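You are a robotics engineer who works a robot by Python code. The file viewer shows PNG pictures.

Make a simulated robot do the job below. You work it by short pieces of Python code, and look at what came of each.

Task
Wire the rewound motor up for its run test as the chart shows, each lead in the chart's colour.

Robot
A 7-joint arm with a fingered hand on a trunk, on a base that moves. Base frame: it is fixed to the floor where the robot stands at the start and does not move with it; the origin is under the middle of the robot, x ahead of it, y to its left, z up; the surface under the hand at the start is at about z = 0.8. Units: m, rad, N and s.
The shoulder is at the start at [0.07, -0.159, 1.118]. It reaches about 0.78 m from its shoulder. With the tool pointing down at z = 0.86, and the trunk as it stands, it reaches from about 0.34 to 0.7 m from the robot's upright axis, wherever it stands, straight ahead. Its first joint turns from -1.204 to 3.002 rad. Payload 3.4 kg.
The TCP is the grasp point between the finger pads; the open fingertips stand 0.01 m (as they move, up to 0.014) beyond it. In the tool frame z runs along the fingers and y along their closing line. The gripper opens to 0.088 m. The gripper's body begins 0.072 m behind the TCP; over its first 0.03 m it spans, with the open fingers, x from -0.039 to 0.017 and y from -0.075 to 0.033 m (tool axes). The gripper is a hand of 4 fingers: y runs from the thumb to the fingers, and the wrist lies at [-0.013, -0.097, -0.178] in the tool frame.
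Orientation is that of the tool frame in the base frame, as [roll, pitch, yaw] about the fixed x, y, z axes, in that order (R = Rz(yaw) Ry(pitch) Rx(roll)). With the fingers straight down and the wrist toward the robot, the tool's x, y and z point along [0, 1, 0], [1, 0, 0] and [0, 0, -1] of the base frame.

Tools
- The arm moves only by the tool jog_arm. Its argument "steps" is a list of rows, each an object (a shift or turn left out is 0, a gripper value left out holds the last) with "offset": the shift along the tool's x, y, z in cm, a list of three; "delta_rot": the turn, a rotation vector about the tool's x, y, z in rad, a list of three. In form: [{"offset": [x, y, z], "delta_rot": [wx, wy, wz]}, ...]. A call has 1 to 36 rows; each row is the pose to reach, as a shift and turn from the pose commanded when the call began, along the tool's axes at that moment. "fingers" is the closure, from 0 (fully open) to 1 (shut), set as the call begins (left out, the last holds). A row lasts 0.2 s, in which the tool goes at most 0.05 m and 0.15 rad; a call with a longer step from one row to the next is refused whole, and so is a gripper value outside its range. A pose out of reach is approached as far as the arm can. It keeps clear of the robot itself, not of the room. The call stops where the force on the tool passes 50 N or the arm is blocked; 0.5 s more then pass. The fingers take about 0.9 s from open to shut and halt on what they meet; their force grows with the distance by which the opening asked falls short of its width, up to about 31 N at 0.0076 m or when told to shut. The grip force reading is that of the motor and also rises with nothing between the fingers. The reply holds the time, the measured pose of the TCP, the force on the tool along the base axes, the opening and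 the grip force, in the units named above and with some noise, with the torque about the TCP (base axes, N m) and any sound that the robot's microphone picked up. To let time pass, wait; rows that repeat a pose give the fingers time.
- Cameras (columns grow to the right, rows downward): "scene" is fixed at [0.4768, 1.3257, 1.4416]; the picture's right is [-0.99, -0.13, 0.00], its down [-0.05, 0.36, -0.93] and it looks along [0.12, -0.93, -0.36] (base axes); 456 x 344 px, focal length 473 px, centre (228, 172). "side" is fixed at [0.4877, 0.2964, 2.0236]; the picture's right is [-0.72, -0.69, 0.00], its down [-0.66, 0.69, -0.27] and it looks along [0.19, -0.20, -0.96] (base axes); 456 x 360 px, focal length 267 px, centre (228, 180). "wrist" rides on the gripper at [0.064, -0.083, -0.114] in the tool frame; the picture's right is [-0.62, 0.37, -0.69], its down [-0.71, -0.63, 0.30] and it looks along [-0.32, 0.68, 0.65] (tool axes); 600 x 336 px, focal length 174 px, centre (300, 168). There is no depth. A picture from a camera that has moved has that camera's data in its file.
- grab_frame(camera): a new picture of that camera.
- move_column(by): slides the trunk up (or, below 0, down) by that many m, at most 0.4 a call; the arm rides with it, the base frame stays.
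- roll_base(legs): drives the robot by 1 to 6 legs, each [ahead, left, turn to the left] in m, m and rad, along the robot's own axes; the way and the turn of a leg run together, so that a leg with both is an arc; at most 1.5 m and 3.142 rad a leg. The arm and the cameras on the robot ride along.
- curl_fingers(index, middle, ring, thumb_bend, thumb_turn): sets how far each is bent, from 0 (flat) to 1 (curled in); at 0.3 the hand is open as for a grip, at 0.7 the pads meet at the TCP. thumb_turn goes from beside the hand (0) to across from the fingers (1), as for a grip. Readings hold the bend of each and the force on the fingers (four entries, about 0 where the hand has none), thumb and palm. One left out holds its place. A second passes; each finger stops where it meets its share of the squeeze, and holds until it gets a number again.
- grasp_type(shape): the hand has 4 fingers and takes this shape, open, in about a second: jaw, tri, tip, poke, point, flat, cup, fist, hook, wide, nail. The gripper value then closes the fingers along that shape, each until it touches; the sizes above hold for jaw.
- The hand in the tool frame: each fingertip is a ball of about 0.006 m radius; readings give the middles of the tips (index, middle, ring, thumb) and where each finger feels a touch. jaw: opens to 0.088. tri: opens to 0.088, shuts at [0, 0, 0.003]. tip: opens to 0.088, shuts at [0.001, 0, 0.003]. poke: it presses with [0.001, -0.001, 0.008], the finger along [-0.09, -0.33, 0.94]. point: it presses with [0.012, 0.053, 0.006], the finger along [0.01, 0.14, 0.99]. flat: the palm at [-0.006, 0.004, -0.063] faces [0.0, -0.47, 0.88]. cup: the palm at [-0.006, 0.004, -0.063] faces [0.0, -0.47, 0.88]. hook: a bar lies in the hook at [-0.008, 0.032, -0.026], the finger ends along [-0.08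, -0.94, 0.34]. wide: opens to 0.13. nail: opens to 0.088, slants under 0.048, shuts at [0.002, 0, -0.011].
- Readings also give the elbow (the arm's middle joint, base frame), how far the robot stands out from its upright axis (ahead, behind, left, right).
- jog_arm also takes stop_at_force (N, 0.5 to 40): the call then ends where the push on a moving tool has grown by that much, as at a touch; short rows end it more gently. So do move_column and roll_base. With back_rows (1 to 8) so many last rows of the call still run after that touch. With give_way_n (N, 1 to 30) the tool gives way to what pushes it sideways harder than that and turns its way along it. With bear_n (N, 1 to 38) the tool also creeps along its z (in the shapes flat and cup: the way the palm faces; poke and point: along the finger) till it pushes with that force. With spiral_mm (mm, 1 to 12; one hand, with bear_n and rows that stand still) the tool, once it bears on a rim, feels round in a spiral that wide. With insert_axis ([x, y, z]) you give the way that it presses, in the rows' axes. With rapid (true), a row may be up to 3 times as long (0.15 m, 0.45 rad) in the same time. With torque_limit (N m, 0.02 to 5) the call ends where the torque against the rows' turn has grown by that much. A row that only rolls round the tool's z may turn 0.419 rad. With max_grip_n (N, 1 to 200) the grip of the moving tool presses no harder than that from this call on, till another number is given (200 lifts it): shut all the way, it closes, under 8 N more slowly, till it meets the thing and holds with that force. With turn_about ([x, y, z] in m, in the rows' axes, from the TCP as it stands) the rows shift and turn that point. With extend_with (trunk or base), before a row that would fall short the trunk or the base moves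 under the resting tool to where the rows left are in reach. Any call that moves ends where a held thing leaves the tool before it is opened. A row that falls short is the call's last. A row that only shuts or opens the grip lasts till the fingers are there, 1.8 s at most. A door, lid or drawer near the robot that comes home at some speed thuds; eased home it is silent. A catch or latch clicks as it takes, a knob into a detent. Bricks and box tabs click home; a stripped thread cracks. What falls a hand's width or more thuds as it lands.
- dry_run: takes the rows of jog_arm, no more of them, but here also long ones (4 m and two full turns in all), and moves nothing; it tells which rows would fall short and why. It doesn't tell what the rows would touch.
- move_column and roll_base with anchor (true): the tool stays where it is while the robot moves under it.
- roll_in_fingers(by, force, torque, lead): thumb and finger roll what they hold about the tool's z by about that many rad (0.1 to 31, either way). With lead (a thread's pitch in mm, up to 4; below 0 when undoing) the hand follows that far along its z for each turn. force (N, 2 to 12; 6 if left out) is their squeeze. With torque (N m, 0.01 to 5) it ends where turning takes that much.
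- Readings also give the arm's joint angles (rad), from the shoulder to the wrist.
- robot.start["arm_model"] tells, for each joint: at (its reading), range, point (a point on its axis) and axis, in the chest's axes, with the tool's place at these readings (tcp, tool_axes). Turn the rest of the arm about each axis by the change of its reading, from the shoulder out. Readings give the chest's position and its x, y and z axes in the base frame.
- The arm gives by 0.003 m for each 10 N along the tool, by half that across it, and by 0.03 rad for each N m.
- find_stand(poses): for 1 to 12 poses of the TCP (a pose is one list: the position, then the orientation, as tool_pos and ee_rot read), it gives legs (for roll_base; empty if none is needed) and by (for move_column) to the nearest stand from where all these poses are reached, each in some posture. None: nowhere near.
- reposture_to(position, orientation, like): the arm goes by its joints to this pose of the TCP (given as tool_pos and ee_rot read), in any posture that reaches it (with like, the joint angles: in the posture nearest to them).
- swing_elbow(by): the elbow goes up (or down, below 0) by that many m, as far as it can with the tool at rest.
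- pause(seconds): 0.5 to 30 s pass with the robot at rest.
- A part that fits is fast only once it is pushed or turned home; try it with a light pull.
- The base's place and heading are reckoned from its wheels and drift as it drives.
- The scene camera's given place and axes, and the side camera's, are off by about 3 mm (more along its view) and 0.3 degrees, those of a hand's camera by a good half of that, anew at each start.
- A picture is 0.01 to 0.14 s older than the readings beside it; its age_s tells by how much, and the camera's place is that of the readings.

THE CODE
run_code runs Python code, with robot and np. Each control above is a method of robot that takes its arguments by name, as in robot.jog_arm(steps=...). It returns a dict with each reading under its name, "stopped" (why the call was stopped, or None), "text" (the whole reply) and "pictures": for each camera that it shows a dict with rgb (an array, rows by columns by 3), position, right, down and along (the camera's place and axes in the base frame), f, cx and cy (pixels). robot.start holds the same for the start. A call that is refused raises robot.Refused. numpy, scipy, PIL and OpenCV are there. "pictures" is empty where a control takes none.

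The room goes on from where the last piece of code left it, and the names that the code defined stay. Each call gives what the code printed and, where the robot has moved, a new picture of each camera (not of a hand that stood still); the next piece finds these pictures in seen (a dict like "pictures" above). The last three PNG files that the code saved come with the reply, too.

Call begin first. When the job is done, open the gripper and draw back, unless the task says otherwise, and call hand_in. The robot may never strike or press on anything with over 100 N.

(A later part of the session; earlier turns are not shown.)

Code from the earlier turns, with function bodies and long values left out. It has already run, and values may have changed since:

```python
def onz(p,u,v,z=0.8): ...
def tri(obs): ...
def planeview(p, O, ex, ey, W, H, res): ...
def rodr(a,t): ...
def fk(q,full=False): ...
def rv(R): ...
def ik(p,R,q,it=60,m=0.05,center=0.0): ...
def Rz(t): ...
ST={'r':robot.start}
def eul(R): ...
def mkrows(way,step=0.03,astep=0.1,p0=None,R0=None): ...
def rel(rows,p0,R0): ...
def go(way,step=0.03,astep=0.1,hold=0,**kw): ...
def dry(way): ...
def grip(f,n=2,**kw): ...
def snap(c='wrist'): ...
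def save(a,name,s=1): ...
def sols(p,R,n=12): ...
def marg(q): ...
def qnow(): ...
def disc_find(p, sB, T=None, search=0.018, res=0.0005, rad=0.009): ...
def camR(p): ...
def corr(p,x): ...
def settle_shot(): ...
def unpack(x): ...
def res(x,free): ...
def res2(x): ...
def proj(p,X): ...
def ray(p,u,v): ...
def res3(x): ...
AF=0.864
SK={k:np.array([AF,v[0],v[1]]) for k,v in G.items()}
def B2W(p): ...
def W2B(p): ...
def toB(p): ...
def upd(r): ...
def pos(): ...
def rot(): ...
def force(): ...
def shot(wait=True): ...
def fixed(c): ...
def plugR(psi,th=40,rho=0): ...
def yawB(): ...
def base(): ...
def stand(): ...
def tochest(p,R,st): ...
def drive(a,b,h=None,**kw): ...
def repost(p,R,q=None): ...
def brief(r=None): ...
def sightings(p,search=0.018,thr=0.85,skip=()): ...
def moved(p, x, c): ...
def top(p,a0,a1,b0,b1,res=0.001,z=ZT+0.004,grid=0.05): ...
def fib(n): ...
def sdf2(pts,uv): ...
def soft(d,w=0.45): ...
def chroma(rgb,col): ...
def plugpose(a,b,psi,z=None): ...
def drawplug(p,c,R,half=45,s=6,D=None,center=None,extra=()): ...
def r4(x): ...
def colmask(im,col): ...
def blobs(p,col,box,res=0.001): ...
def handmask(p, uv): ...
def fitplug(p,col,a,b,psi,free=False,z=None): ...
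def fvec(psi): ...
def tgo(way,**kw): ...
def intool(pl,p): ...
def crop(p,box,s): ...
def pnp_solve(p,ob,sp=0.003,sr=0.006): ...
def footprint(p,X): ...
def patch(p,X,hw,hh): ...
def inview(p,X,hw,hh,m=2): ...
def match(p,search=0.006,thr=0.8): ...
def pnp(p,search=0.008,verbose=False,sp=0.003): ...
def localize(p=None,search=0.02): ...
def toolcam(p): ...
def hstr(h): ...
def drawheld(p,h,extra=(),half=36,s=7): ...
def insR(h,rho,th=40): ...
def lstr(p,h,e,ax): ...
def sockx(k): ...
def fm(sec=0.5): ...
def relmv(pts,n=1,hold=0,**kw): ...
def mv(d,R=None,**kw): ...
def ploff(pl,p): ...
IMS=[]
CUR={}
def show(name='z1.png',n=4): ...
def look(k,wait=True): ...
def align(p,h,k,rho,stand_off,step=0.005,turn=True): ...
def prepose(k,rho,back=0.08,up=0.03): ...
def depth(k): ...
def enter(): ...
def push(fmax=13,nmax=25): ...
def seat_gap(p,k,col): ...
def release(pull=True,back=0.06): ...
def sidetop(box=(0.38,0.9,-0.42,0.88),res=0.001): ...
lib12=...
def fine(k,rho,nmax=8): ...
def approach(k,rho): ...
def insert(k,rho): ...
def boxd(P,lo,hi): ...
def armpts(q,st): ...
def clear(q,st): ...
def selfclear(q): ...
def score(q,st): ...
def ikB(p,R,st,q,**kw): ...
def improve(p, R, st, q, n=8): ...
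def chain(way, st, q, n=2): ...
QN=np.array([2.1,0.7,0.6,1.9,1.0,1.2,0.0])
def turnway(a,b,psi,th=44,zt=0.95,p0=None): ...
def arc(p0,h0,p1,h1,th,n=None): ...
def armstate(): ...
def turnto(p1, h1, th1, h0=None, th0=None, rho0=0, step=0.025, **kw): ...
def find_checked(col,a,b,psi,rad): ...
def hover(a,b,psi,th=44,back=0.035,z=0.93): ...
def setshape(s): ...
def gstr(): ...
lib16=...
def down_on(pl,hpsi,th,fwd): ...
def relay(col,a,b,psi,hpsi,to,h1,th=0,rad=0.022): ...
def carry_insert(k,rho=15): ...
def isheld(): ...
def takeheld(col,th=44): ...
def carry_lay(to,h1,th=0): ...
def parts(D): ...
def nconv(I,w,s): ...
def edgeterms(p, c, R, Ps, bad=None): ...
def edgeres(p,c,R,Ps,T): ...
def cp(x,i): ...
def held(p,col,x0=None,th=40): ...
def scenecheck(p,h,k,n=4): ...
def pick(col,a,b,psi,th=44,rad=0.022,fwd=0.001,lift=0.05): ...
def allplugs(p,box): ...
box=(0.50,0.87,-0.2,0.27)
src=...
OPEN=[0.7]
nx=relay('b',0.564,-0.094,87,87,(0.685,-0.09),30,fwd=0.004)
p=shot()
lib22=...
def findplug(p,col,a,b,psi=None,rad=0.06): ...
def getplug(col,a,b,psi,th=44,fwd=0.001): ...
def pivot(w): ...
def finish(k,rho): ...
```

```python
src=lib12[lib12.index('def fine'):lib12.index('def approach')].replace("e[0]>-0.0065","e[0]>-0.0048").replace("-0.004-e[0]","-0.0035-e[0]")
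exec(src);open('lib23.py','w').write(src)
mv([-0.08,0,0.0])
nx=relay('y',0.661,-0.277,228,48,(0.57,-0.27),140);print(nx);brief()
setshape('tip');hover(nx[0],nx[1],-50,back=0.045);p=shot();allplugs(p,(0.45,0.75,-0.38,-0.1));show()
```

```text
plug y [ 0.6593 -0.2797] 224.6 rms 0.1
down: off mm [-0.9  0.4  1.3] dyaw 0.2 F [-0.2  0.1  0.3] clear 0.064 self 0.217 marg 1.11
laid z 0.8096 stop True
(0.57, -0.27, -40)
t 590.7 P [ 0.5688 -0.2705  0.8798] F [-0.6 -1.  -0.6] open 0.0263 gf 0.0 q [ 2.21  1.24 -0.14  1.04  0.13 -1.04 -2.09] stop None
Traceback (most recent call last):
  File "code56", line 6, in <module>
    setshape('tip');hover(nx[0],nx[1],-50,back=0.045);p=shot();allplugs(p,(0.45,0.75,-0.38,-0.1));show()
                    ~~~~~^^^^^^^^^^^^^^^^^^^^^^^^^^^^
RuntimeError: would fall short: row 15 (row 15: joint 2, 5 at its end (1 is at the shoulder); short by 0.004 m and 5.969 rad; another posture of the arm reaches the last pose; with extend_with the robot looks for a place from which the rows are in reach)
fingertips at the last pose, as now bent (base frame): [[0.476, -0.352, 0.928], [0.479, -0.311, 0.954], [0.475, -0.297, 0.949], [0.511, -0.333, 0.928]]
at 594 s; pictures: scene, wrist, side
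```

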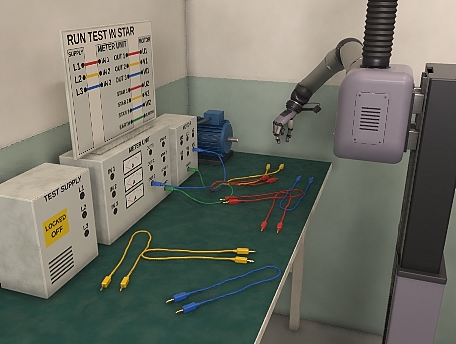

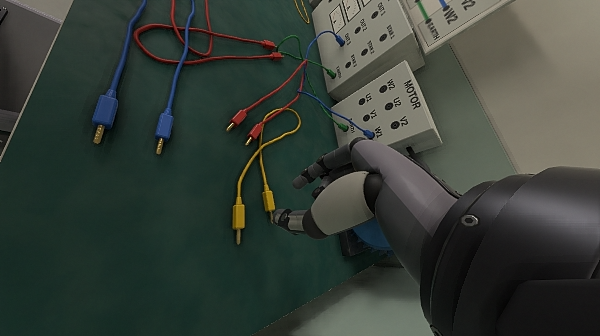

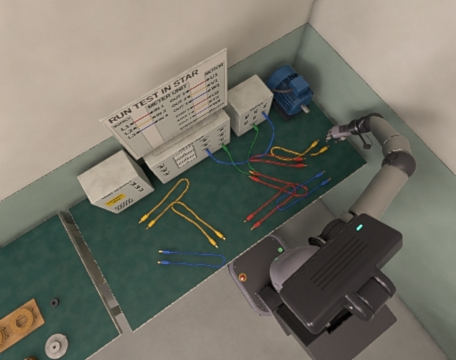

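```python
p=shot();box=(0.42,0.85,-0.38,0.05);allplugs(p,box);save(top(p,*box,res=0.0007),'z1.png')
st=stand();tgt=(np.array([0.62,-0.12,0.92]),plugR(20,20,0));q,e=ikB(*tgt,st,QN,center=0.3);print(q,e,qnow())
for s in np.linspace(0,1,7):
    qq=qnow()*(1-s)+q*s;print(round(clear(qq,st),3),round(selfclear(qq),3),(Rz(np.radians(st[2]))@fk(qq)[0]+[st[0],st[1],st[3]]).round(2))
```

```text
r [(0.601, -0.14, -117.0), (0.572, -0.126, -120.0)]
y [(0.618, -0.252, -82.0), (0.57, -0.273, -90.0)]
b [(0.482, -0.171, -93.0), (0.436, -0.171, -91.0)]
[ 2.4589  0.6302 -0.2624  2.1866  0.4963  0.7233  0.0938] 1.1236008925513793e-05 [ 2.44   1.204 -0.321  1.108  0.108 -1.056 -2.049]
0.032 0.21 [ 0.57 -0.27  0.91]
0.081 0.201 [ 0.61 -0.24  0.91]
0.09 0.192 [ 0.63 -0.2   0.91]
0.082 0.184 [ 0.65 -0.17  0.9 ]
0.096 0.174 [ 0.65 -0.14  0.9 ]
0.126 0.164 [ 0.64 -0.13  0.91]
0.164 0.153 [ 0.62 -0.12  0.92]
at 595 s; pictures: scene, wrist, side, z1.png
```

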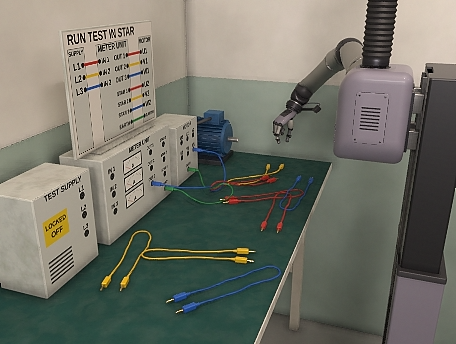

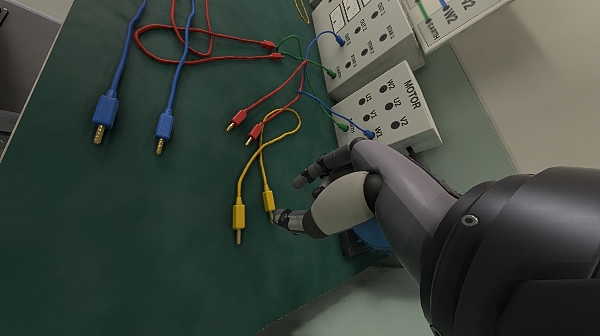

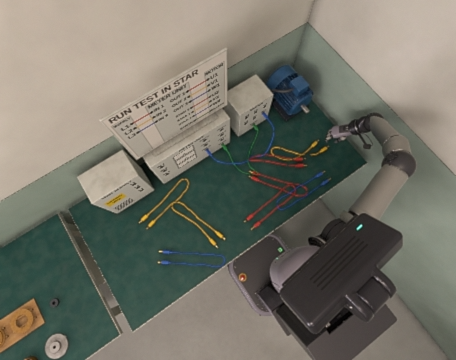

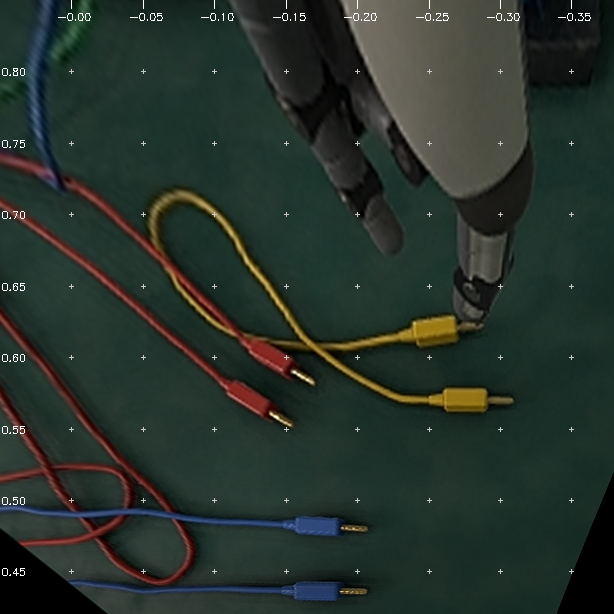

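```python
repost(*tgt,q);ST['h']=20;brief();print(armstate())
getplug('y',0.57,-0.273,-90);brief();carry_insert('V1',5);brief();show()
```

```text
t 597.6 P [ 0.6207 -0.1201  0.9201] F [ 0.7 -0.5  0.5] open 0.0262 gf 0.1 q [ 2.47  0.63 -0.27  2.19  0.5   0.73  0.09] stop None
clear 0.167 self 0.152 marg 0.32
plug y [ 0.5689 -0.2742] -90.0 rms 0.14
down: off mm [-1.1  0.5  1.8] dyaw 0.5 F [0.3 0.1 0. ] clear 0.028 self 0.205 marg 0.69
held mm [0.5 0.6 2. ] yaw/pitch/roll [ 0.7 -0.5 -1.9] rms 0.11 open 0.0088 ff [13.4, 0.1, 13.4] idx [1.  8.9 3.7] thumb [  0.2 -10.    2.4]
t 618.8 P [ 0.5669 -0.2724  0.8568] F [0.1 0.  0. ] open 0.0088 gf 14.1 q [1.7  0.68 0.2  1.15 1.87 1.36 0.53] stop None
   ! touch: [[0.001, 0.0059, 0.0028], -, -, [0.0016, -0.0056, 0.0023]]
clear 0.127 self 0.166 marg 0.65
localize good 13 of 13 shift mm [-0.8  0.2  1. ] yaw -0.03
fine -4.5,1.6,-0.7/0,-1 -3.4,-0.2,0.6/0,-1 -3.4,-0.0,0.6/0,-1 | held mm [0.6 0.4 1.7] yaw/pitch/roll [ 24.1   3.9 -20.9] rms 0.15 pnp 10 cam a 0.823
enter [ 5.4 -0.7  1. ] [-1.7 -0.1  0.1] 
pivot deg [ 0.  -4.3  2.6]
push depth/F: 9/1,-1.8,1.8 9/1,-1.7,1.3 10/2,-1.5,0.8 11/3,-1.9,1.0 12/6,-1.1,1.3 13/10,0.4,0.7 13/12,0.3,1.7 13/13,0.1,0.8 13/13,0.9,0.7 14/13,0.4,-0.2 14/14,1.1,-0.0 14/13,0.3,1.2 14/13,0.2,0.2 14/15,2.3,-0.2 14/13,0.6,1.0 14/13,0.2,-1.4 14/14,-0.2,-1.7 14/13,-0.2,1.2 14/15,0.6,-1.0 14/14,1.4,-0.3 14/15,-0.3,2.3 14/14,1.1,0.1 14/15,1.6,1.2 14/14,-0.1,-0.3 14/14,1.2,-0.5
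Traceback (most recent call last):
  File "code58", line 3, in <module>
    getplug('y',0.57,-0.273,-90);brief();carry_insert('V1',5);brief();show()
                                         ~~~~~~~~~~~~^^^^^^^^
RuntimeError: not home
at 669 s; pictures: scene, wrist, side, z1.png
```

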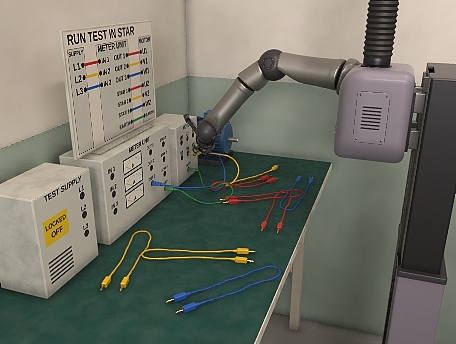

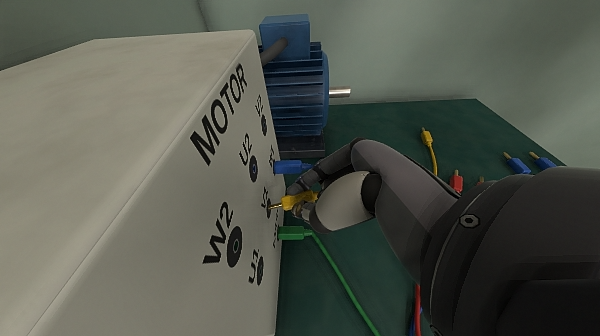

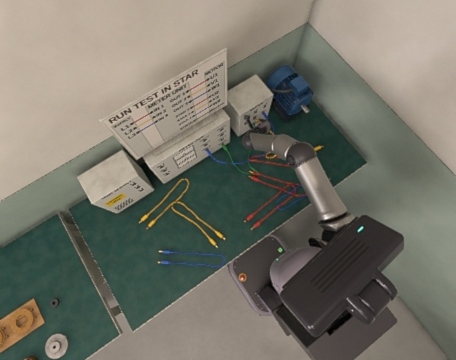

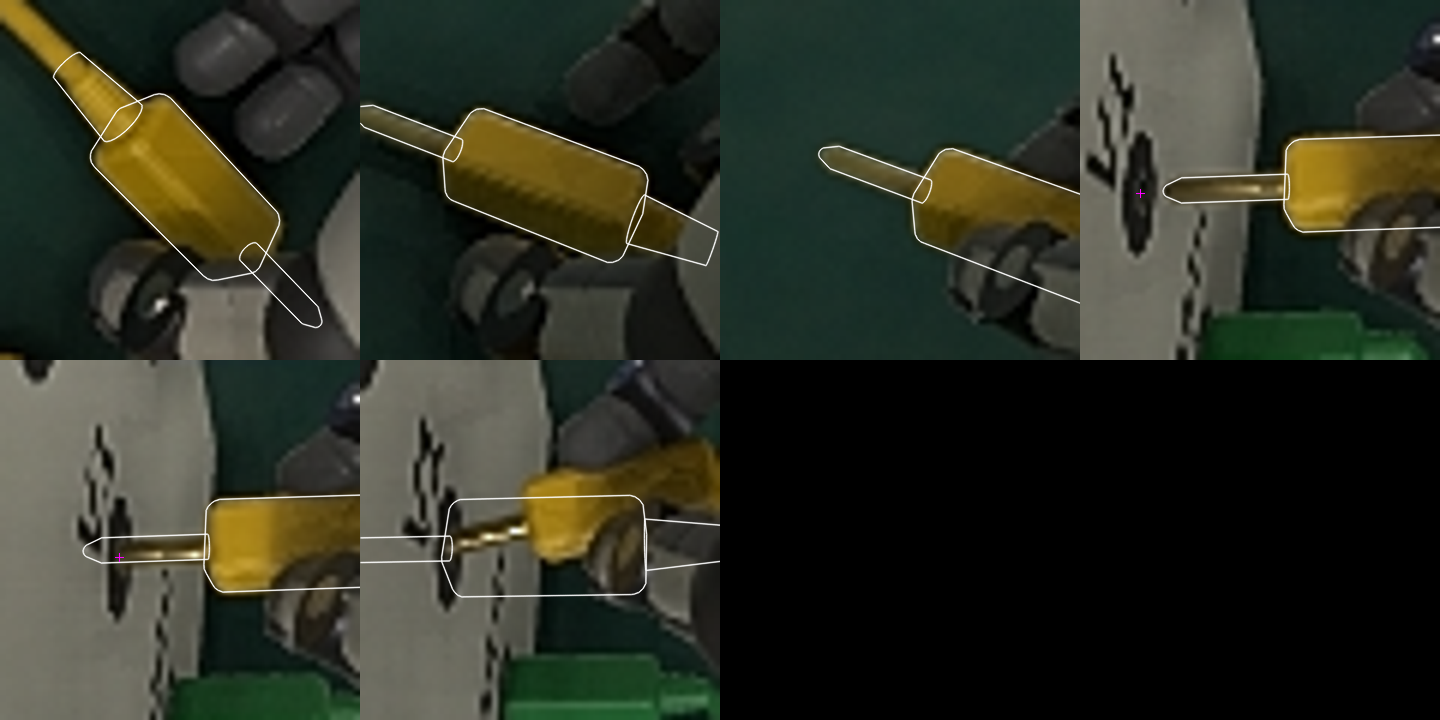

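```python
def stt(k):
    F,M=fm();p,d=depth(k);print(F.round(1),(d*1000).round(1),gstr(),'cam',p['position'][0].round(3));IMS.append(drawplug(p,SK[k]-[0.015,0,0],np.eye(3),30,6));return F
F=stt('V1')
for i in range(5):
    relmv([[-0.003,0.0008,0]],2);F=stt('V1')
    if F[0]>-3.5: break
IMS[:]=IMS[-1:]
for i in range(3):
    pivot([0,0,0.14]);F=stt('V1')
    if np.hypot(F[1],F[2])>1.5: relmv([[0,*np.clip(F[1:]*0.0005,-0.002,0.002)]],2)
show()
```

```text
[-13.4   1.1   0.2] [14.1 -4.7  7.1] open 0.0041 ff [32.5, 0.0, 36.8] idx [2.  7.1 3. ] thumb [-10.8  -3.9  -0.8] cam 0.828
[-11.5   0.7  -0.5] [13.8 -4.7  7.1] open 0.0041 ff [33.2, 0.0, 36.4] idx [2.  7.1 3. ] thumb [-10.8  -3.9  -0.8] cam 0.827
[-6.3  0.3 -1.1] [13.3 -4.6  7.3] open 0.0041 ff [33.8, 0.1, 35.6] idx [2.  7.1 3. ] thumb [-9.9 -5.3 -0.7] cam 0.826
[-2.5 -1.  -1.6] [12.6 -3.9  7.7] open 0.0041 ff [35.6, 0.0, 35.4] idx [2.  7.1 3. ] thumb [-10.   -4.5   0.2] cam 0.825
[-1.1 -3.2 -1.3] [12.5  0.5  8.6] open 0.0032 ff [29.6, 0.0, 26.5] idx [2.  7.1 3. ] thumb [-10.7  -5.5  -1.3] cam 0.814
[-0.1 -1.1  2.4] [11.   3.9  7.7] open 0.0028 ff [32.5, 0.1, 28.5] idx [2.  7.1 3. ] thumb [-10.4  -5.9  -0.1] cam 0.803
[-2.5 -0.4 -0.5] [9.  7.5 8.1] open 0.0027 ff [31.3, 0.0, 29.7] idx [2.  7.1 3. ] thumb [-10.5  -6.1   0.4] cam 0.793
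at 680 s; pictures: scene, wrist, side, z1.png
```

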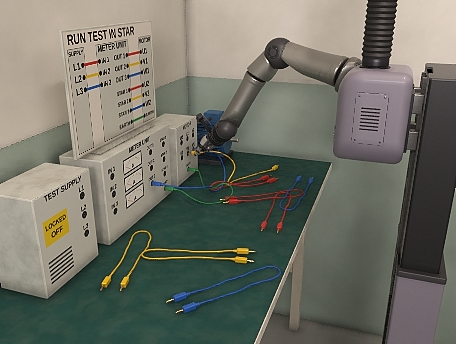

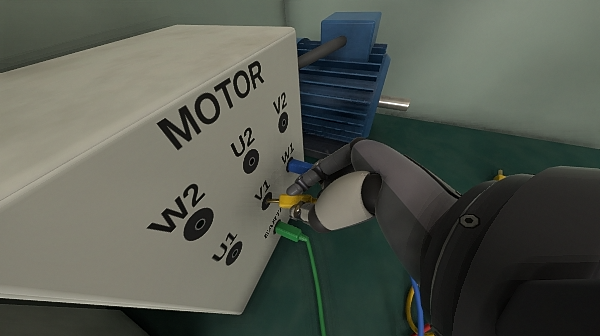

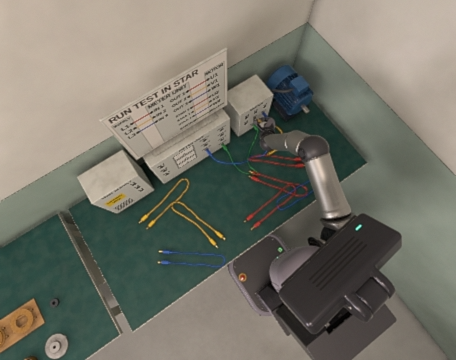

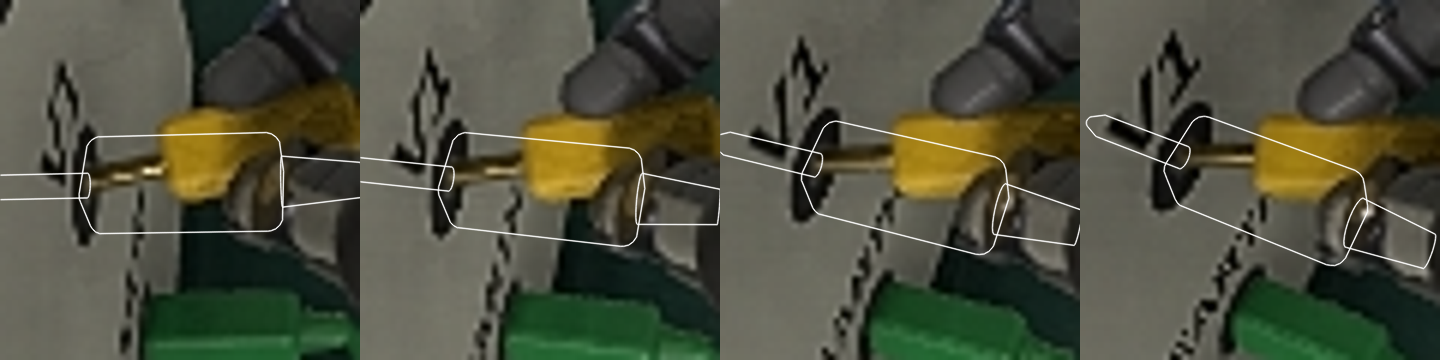

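```python
for n in (15,9,6):
    grip(1.0,3,max_grip_n=n);F=stt('V1');print(ST['r'].get('touch'))
show();save(crop(fixed('scene'),(170,130,290,210),7),'z2.png')
```

```text
[-3.2 -1.6 -0.3] [8.3 7.1 8.3] open 0.0014 ff [19.6, 0.0, 16.5] idx [0.7 5.2 3.7] thumb [-8.6 -7.8  0.5] cam 0.792
[[0.0, 0.0031, 0.0037], None, None, [-0.0079, -0.0063, 0.0005]]
[-3.7 -1.5  0.4] [8.  7.4 8.4] open 0.0018 ff [14.1, 0.1, 11.4] idx [1.4 7.  3.8] thumb [-8.  -9.5  2.6] cam 0.792
[[0.0007, 0.0055, 0.0042], None, None, [-0.007, -0.0055, 0.0022]]
[-4.2 -0.7  0.3] [7.6 7.7 8.2] open 0.0014 ff [10.2, 0.1, 8.8] idx [3.  8.  3.4] thumb [-8.  -9.5  2.6] cam 0.791
[[-0.0003, 0.0051, 0.0037], None, None, [-0.0059, -0.0053, 0.0028]]
at 685 s; pictures: scene, wrist, side, z1.png, z2.png
```

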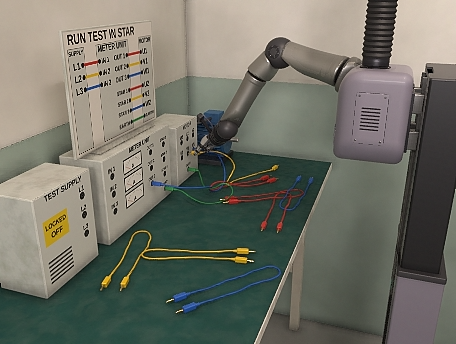

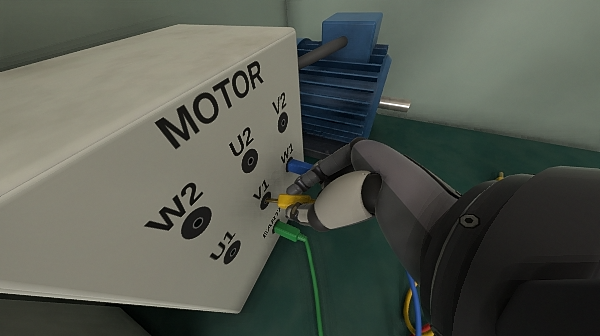

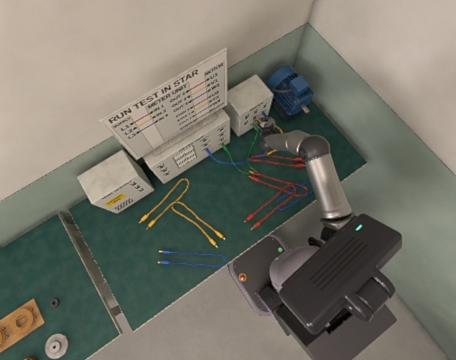

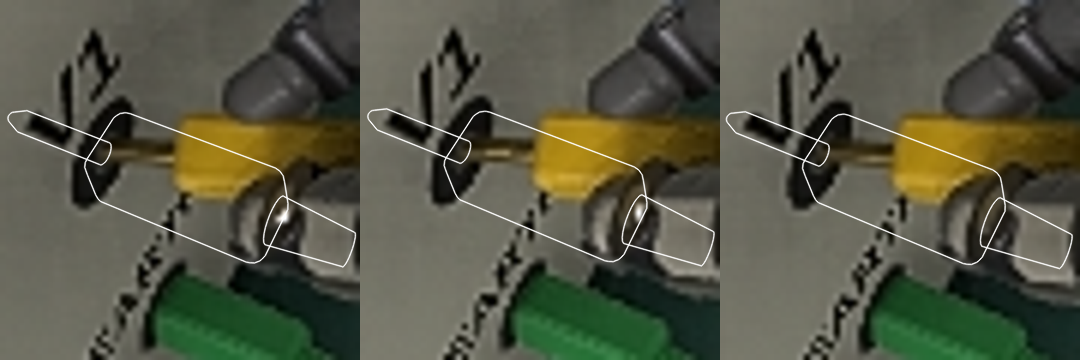

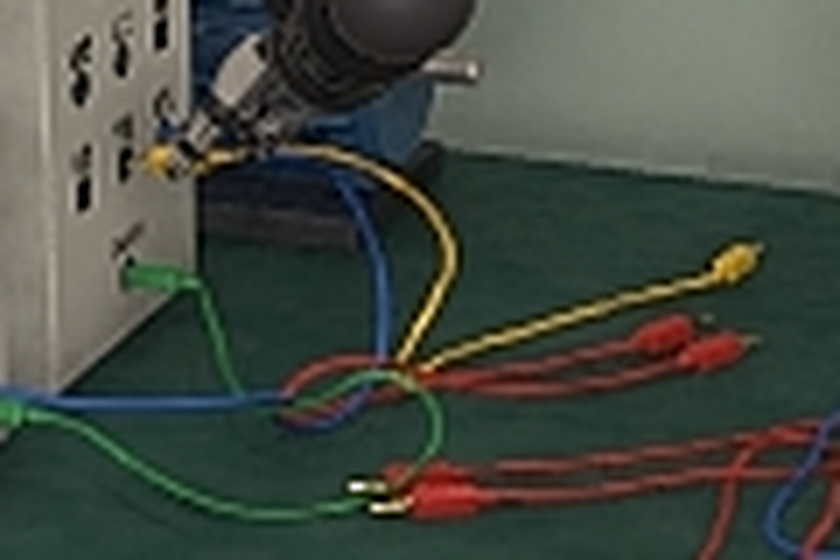

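```python
def pinchpt(p):
    t=ST['r'].get('touch');m=(np.array(t[0])+np.array(t[3]))/2 if t and t[0] and t[3] else np.array([0.001,-0.001,0.003])
    return p['tp']+p['tR']@m
for i in range(7):
    F,M=fm();p=pnp(shot(False));e=pinchpt(p)-SK['V1'];print((e*1000).round(1),F.round(1),gstr());IMS.append(drawplug(p,SK['V1']-[0.028,0,0],np.eye(3),30,6))
    n=np.hypot(e[1],e[2])
    if n<0.0012: break
    s=-e[1:]/n*min(n,0.0025)
    relmv([[-0.0007 if F[0]<-4 else 0.0005 if F[0]>-2 else 0,*s]],2)
show()
```

```text
[-25.1  -7.5   4.8] [-4.4 -0.9  0.4] open 0.0014 ff [10.1, 0.0, 8.9] idx [3.  8.  3.4] thumb [-8.  -9.5  2.6]
[-25.2  -6.7   5.1] [-3.9 -1.9  0.6] open 0.0017 ff [10.9, 0.1, 8.1] idx [2.3 8.4 3.8] thumb [-6.5 -7.7  1.8]
[-24.9  -6.9   3.5] [-5.  -2.9  1.6] open 0.0022 ff [11.3, 0.0, 7.3] idx [ 0.6 10.1  3.7] thumb [-5.8 -7.1  1.5]
[-25.4  -5.    2.6] [-4.  -4.   1.1] open 0.0027 ff [11.3, 0.0, 6.2] idx [ 1.4 11.   4.1] thumb [-4.7 -8.7  2.2]
[-24.1   0.9   2.3] [-3.2 -1.7  0.3] open 0.0025 ff [9.3, 0.0, 7.8] idx [ 1.4 11.   4.1] thumb [-2.3 -8.9  2.2]
[-24.   -0.2   0.4] [-3.2 -1.4  1.2] open 0.0025 ff [8.9, 0.0, 7.9] idx [ 1.4 11.   4.1] thumb [-2.3 -8.9  2.2]
at 692 s; pictures: scene, wrist, side, z1.png
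```

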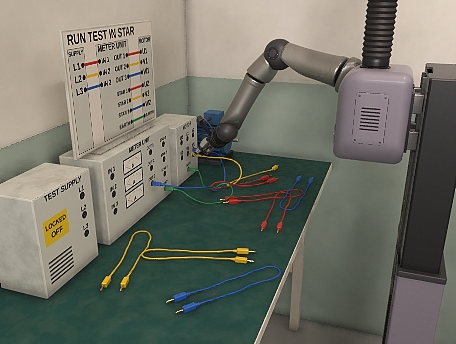

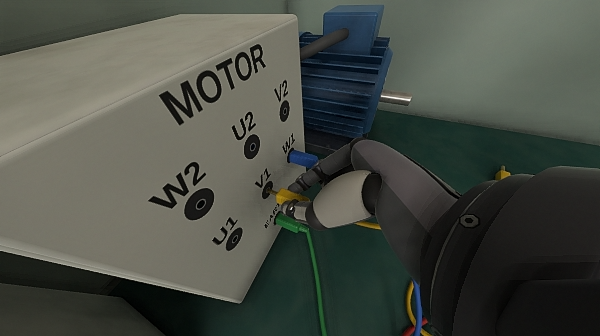

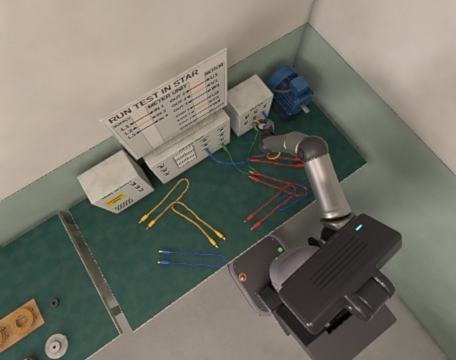

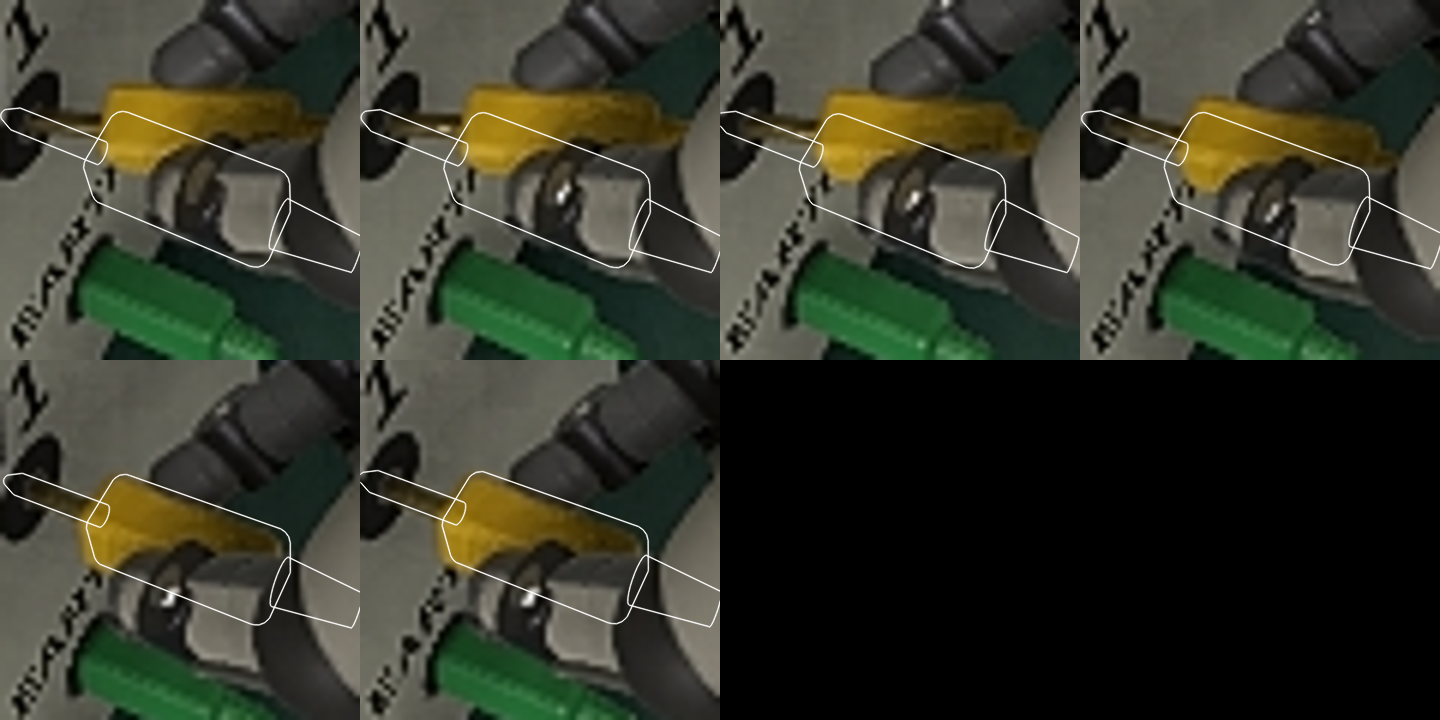

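```python
lib24=r'''
def pinchpt(p):
    t=ST['r'].get('touch');m=(np.array(t[0])+np.array(t[3]))/2 if t and t[0] and t[3] else np.array([0.001,-0.001,0.003])
    return p['tp']+p['tR']@m
def push(fmax=13,nmax=20):
    k=CUR['k'];F,M=fm();p,d=depth(k);log=[];good=0;stuck=0
    for i in range(nmax):
        lat=np.hypot(F[1],F[2]);e=pinchpt(p)-SK[k]-[0,0,0.001];off=np.hypot(e[1],e[2]);ft=np.array(ST['r']['fingertips'])
        fw=0.003 if F[0]>-7 else 0.002 if F[0]>-fmax+2 else 0.0008 if F[0]>-fmax else 0
        if lat>2.0: fw=min(fw,0.001) if F[0]>-7 else 0
        if F[0]<-fmax-4: fw=-0.001
        s=np.clip(F[1:]*0.00055,-0.002,0.002)
        if off>0.0028 and e[0]<-0.019:
            s=-e[1:]/off*min(off,0.002);fw=-0.001 if F[0]<-6 else 0.0005
        elif fw==0 and lat<1.2 and d[0]<0.018:
            t=i*2.2;s=0.0015*np.array([np.cos(t),np.sin(t)])
        if abs(ft[0,0]-ft[3,0])>0.0085: print('fingers scissor',gstr());break
        r=relmv([[fw,*s]],2);F,M=fm();p,d=depth(k)
        log.append('%.0f/%.0f,%.1f,%.1f(%.0f)'%(d[0]*1000,-F[0],F[1],F[2],off*1000))
        if p['position'][0]>AF-0.02 and p['position'][2]<1.06: print('camera near the panel');break
        if F[0]<-fmax+1.5 and np.hypot(F[1],F[2])<1.6 and d[0]>0.0185: good+=1
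        if good>=2: break
    print('push depth/F(off):',' '.join(log));IMS.append(drawplug(p,SK[k]-[0.015,0,0],np.eye(3),30,6))
    return good>=2
'''
open('lib24.py','w').write(lib24);exec(lib24)
p=pnp(shot());CUR['h']['tip']=p['tR'].T@(SK['V1']+[0.0065,0,0]-p['tp'])
grip(1.0,2,max_grip_n=20)
ok=push();print(ok,gstr())
if ok: release();ST['h']=0
show()
```

```text
push depth/F(off): 7/3,-1.1,0.4(1) 10/5,-1.5,1.1(1) 11/9,-0.7,1.6(2) 12/11,0.9,0.5(3) 12/13,1.1,0.5(3) 13/11,0.5,0.6(2) 13/12,0.2,-0.1(2) 14/12,-0.5,-0.7(2) 15/12,0.5,0.0(2) 16/12,0.8,-0.2(2) 19/9,0.7,0.7(2) 19/11,0.6,0.7(2) 20/14,0.9,-1.2(2) 20/14,-1.1,-0.4(2)
True open 0.0005 ff [22.4, 0.1, 21.8] idx [-0.1  9.4  3.8] thumb [-2.8 -8.2  2.4]
released V1 pull N 2.8 gap mm 0.3 pnp 11
at 723 s; pictures: scene, wrist, side, z1.png
```

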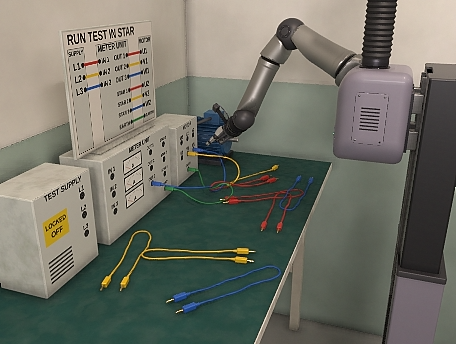

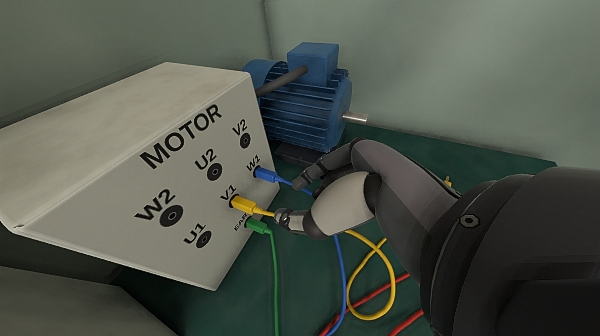

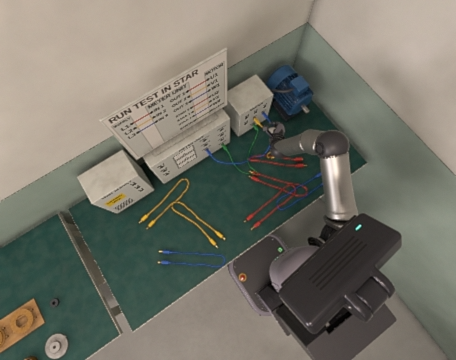

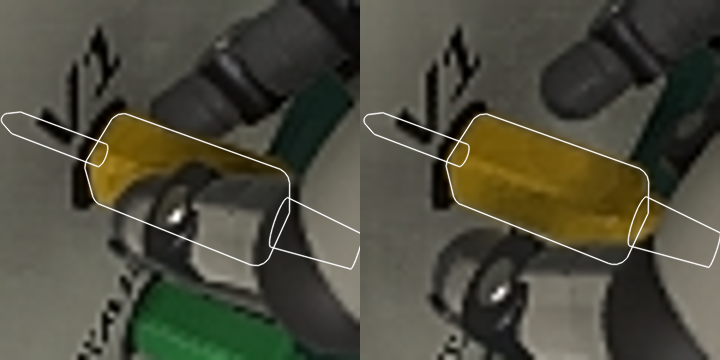

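```python
lib25=r'''
def hlog(tag):
    h=CUR['h']=held(shot(),CUR['col'],None,CUR['th']);ft=np.array(ST['r']['fingertips'])
    print(tag,'ypr',np.degrees(h['x'][3:]).round(0),'dx',round((ft[0,0]-ft[3,0])*1000,1),'rms',round(h['rms'],2),end=' | ')
    if not isheld(): print(gstr());show();raise RuntimeError('lost')
    return h
def carry(k,rho=15):
    p1,R1=prepose(k,rho)
    turnto([0.70,0.5*(pos()[1]+p1[1]),max(0.90,p1[2])],0,CUR['th'],step=0.015);hlog('mid')
    tgo([prepose(k,rho)],step=0.015);h=hlog('pre');print(armstate())
    if abs(np.degrees(h['x'][3]))>13 or abs(np.degrees(h['x'][4]))>13: IMS.append(drawheld(shot(False),h,half=30,s=6));show();raise RuntimeError('plug skewed in the pinch')
def carry_insert(k,rho=15):
    carry(k,rho);insert(k,rho);ST['h']=0
'''
open('lib25.py','w').write(lib25);exec(lib25)
mv([-0.07,0,0]);hover(0.62,-0.25,-95,back=0.06);p=shot();allplugs(p,(0.5,0.75,-0.35,-0.1));save(top(p,0.5,0.8,-0.36,-0.06,0.0007),'z2.png')
```

```text
y [(0.59, -0.254, -104.0)]
at 732 s; pictures: scene, wrist, side, z2.png
```

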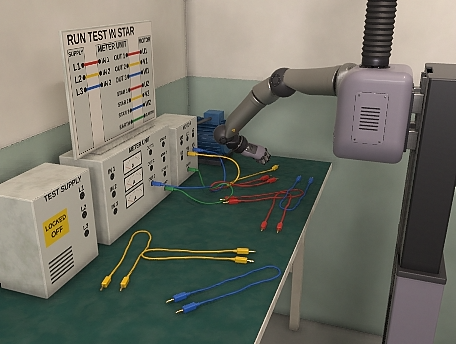

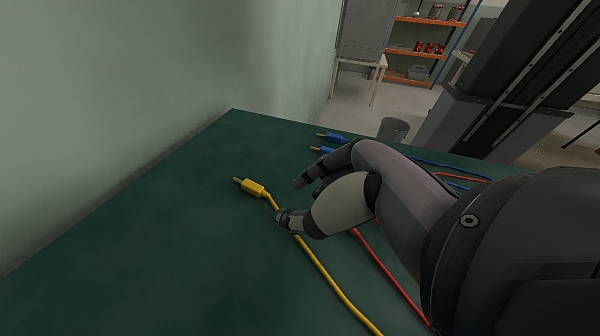

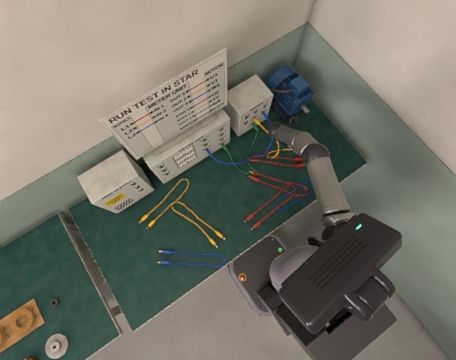

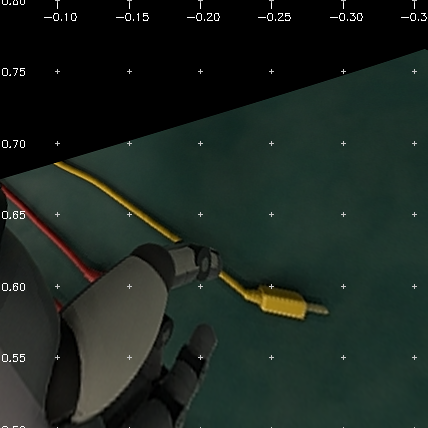

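```python
getplug('y',0.59,-0.255,-102);carry_insert('OUT2');brief();show()
```

```text
plug y [ 0.5902 -0.2547] -101.0 rms 0.15
down: off mm [ 0.2 -0.7  0.9] dyaw 1.5 F [-0.1  0.   0.1] clear 0.016 self 0.184 marg 0.46
held mm [-0.4  0.5  3.7] yaw/pitch/roll [ 4.  -1.  -5.5] rms 0.11 open 0.0072 ff [12.9, 0.0, 12.9] idx [3. 9. 3.] thumb [ 1.2 -9.2  1.9]
mid ypr [ 16. -19. -30.] dx 0.4 rms 0.36 | pre ypr [ 1. -4. -3.] dx -1.5 rms 0.1 | clear 0.088 self 0.141 marg 0.39
localize good 15 of 16 shift mm [ 0.1  0.6 -0.5] yaw -0.12
fine -4.3,0.2,0.6/-0,0 -4.3,0.3,0.6/-0,0 | held mm [0.5 0.3 2.9] yaw/pitch/roll [ 0.1 -1.8 -1.4] rms 0.14 pnp 12 cam a 0.795
enter [ 5.7 -0.2  0.5] [-2.  -0.   0.2] 
push depth/F(off): 8/4,0.1,0.8(2) 8/4,-0.4,-0.2(3) 12/2,0.0,-0.1(2) 13/5,0.6,0.1(2) 15/7,-0.8,-1.1(2) 16/9,-0.6,0.9(1) 16/11,0.1,1.0(1) 17/13,0.1,0.7(1) 19/9,-0.6,-0.8(2) 21/11,-1.5,-0.1(2) 21/13,-0.2,-0.8(2) 21/14,0.3,-1.2(2)
released OUT2 pull N 1.5 gap mm 0.3 pnp 6
t 799.4 P [0.7886 0.2004 0.9816] F [-0.2 -0.4 -0.1] open 0.0255 gf 0.0 q [ 2.15 -0.04  0.52  1.63  1.49  0.96  0.35] stop None
at 799 s; pictures: scene, wrist, side, z1.png
```

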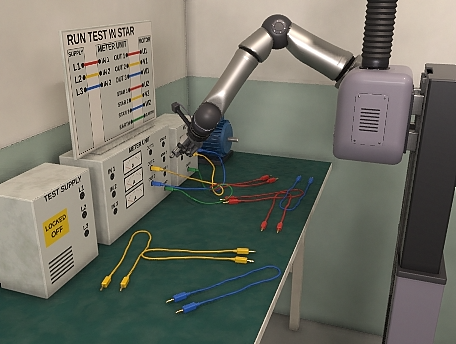

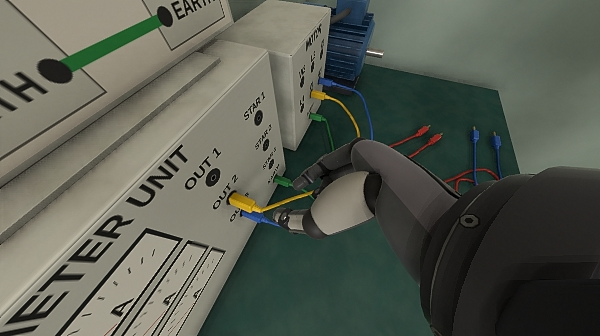

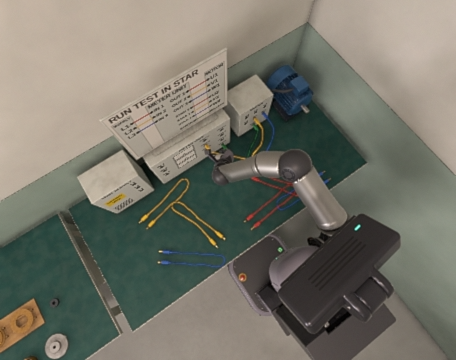

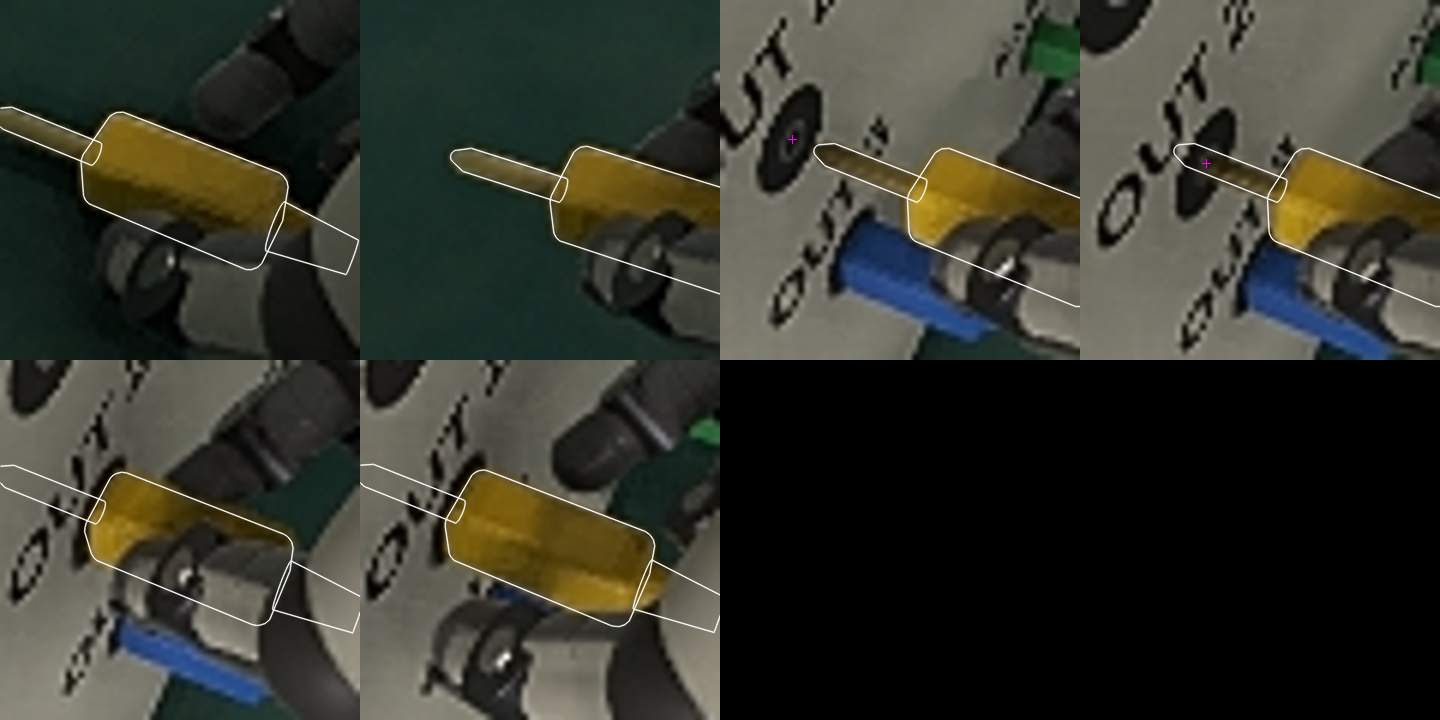

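```python
mv([-0.09,0,0.0]);setshape('tri');hover(0.572,-0.126,58,0,back=0.025);p=shot();allplugs(p,(0.5,0.7,-0.25,0.0))
OPEN[0]=0.76
nx=relay('r',0.572,-0.126,238,58,(0.69,0.27),-100);print(nx);OPEN[0]=0.7
turnto([0.62,0.10,0.92],-20,10);p=shot();box=(0.45,0.85,-0.25,0.35);allplugs(p,box);save(top(p,*box,res=0.0007),'z2.png');show()
```

```text
r [(0.6, -0.139, -118.0), (0.571, -0.124, -118.0)]
plug r [ 0.5711 -0.1238] 238.7 rms 0.11
down: off mm [0.4 0.6 5.1] dyaw -0.5 F [-1.1  0.7  1.1] clear 0.071 self 0.188 marg 0.47
Traceback (most recent call last):
  File "code65", line 4, in <module>
    nx=relay('r',0.572,-0.126,238,58,(0.69,0.27),-100);print(nx);OPEN[0]=0.7
RuntimeError: not low enough or off centre
at 820 s; pictures: scene, wrist, side, z1.png
```

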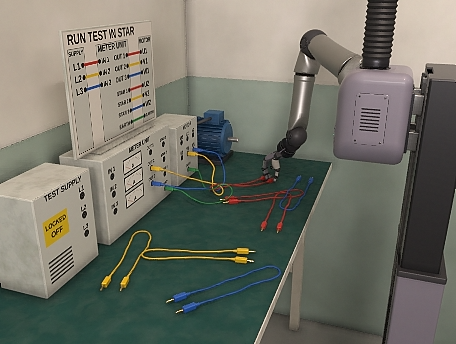

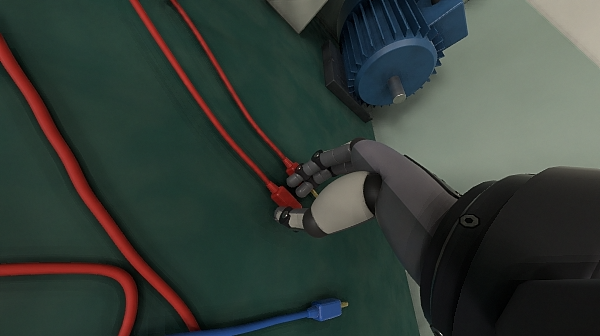

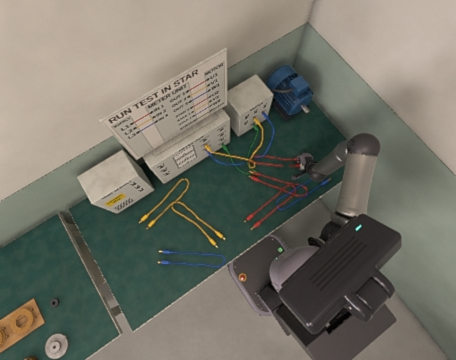

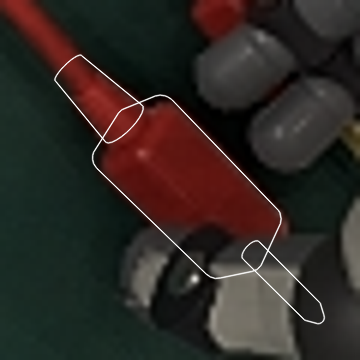

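```python
print(ST['r'].get('touch'),gstr())
relmv([[0,0,0.002]],2);grip(0.81,3);relmv([-rot()[:,1]*0.002],2)
r=relmv([[0,0,-0.009]],9,stop_at_force=2.0);p=shot();pl=fitplug(p,'r',0.571,-0.124,238.7);d,dy=ploff(pl,p);print(d*1000,dy,force(),ST['r'].get('touch'),gstr())
assert d[2]<0.0035
ST['h']=58;carry_lay((0.69,0.27),-100);OPEN[0]=0.7
turnto([0.62,0.10,0.92],-20,10);p=shot();box=(0.45,0.85,-0.25,0.35);allplugs(p,box);save(top(p,*box,res=0.0007),'z2.png');show()
```

```text
[None, [-0.0068, 0.0271, 0.0033], None, None] open 0.0203 ff [0.0, 2.0, 0.0] idx [ 6.4 16.4  3.3] thumb [  0.4 -16.5   3.6]
[ 0.5886 -1.1846  6.3621] 177.72333435360707 [ 0.5982  0.0162 -0.02  ] None open 0.0171 ff [0.0, 0.0, 0.1] idx [ 7.2 14.3  3. ] thumb [  0.5 -14.8   2.3]
Traceback (most recent call last):
  File "code66", line 5, in <module>
    assert d[2]<0.0035
           ^^^^^^^^^^^
AssertionError
at 824 s; pictures: scene, wrist, side
```

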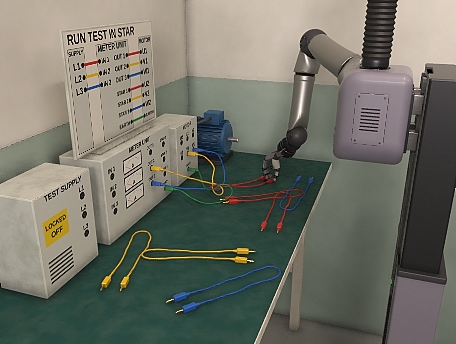

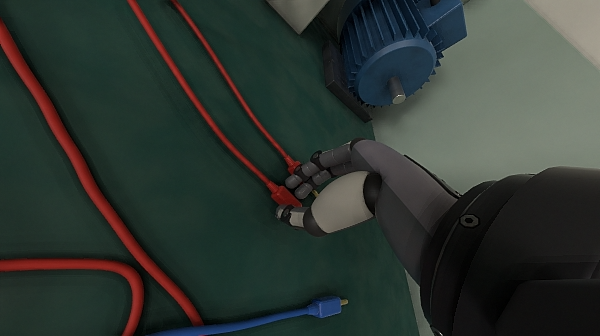

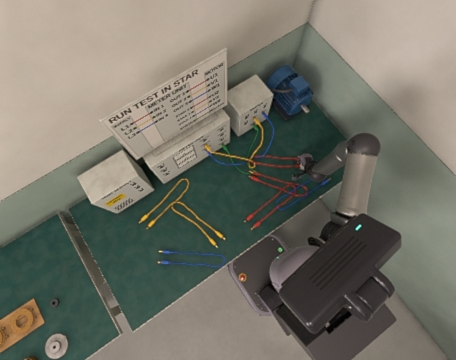

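```python
print(r['stopped'])
r=relmv([[0,0,-0.008]],8,stop_at_force=2.5);p=shot();pl=fitplug(p,'r',0.571,-0.124,238.7);d,dy=ploff(pl,p);print(r['stopped'],d*1000,dy,force(),ST['r'].get('touch'),gstr())
assert d[2]<0.0035
ST['h']=58;carry_lay((0.69,0.27),-100);OPEN[0]=0.7
turnto([0.62,0.10,0.92],-20,10);p=shot();box=(0.45,0.85,-0.25,0.35);allplugs(p,box);save(top(p,*box,res=0.0007),'z2.png');show()
```

```text
stopped in row 1: the held thing left the tool; the commanded pose is now the measured one
stopped in row 8: the force on the tool changed by as much as was asked; the commanded pose now lies on the row's line, as far along as the tool got [-0.6735 -0.8477  0.6528] 178.6258182642397 [-0.177  -0.1878  0.15  ] None open 0.0175 ff [0.0, 0.0, 0.1] idx [ 7.2 14.3  3. ] thumb [  0.5 -14.8   2.3]
Traceback (most recent call last):
  File "code67", line 5, in <module>
    ST['h']=58;carry_lay((0.69,0.27),-100);OPEN[0]=0.7
               ~~~~~~~~~^^^^^^^^^^^^^^^^^^
RuntimeError: would fall short: row 1 (row 1: the arm is stretched; short by 0.031 m and 0.0 rad; the last pose is in reach with the trunk moved by -0.05 m; with extend_with the robot looks for a place from which the rows are in reach)
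fingertips at the last pose, as now bent (base frame): [[0.725, 0.121, 0.821], [0.729, 0.135, 0.821], [0.747, 0.143, 0.88], [0.746, 0.12, 0.823]]
at 839 s; pictures: scene, wrist, side
```

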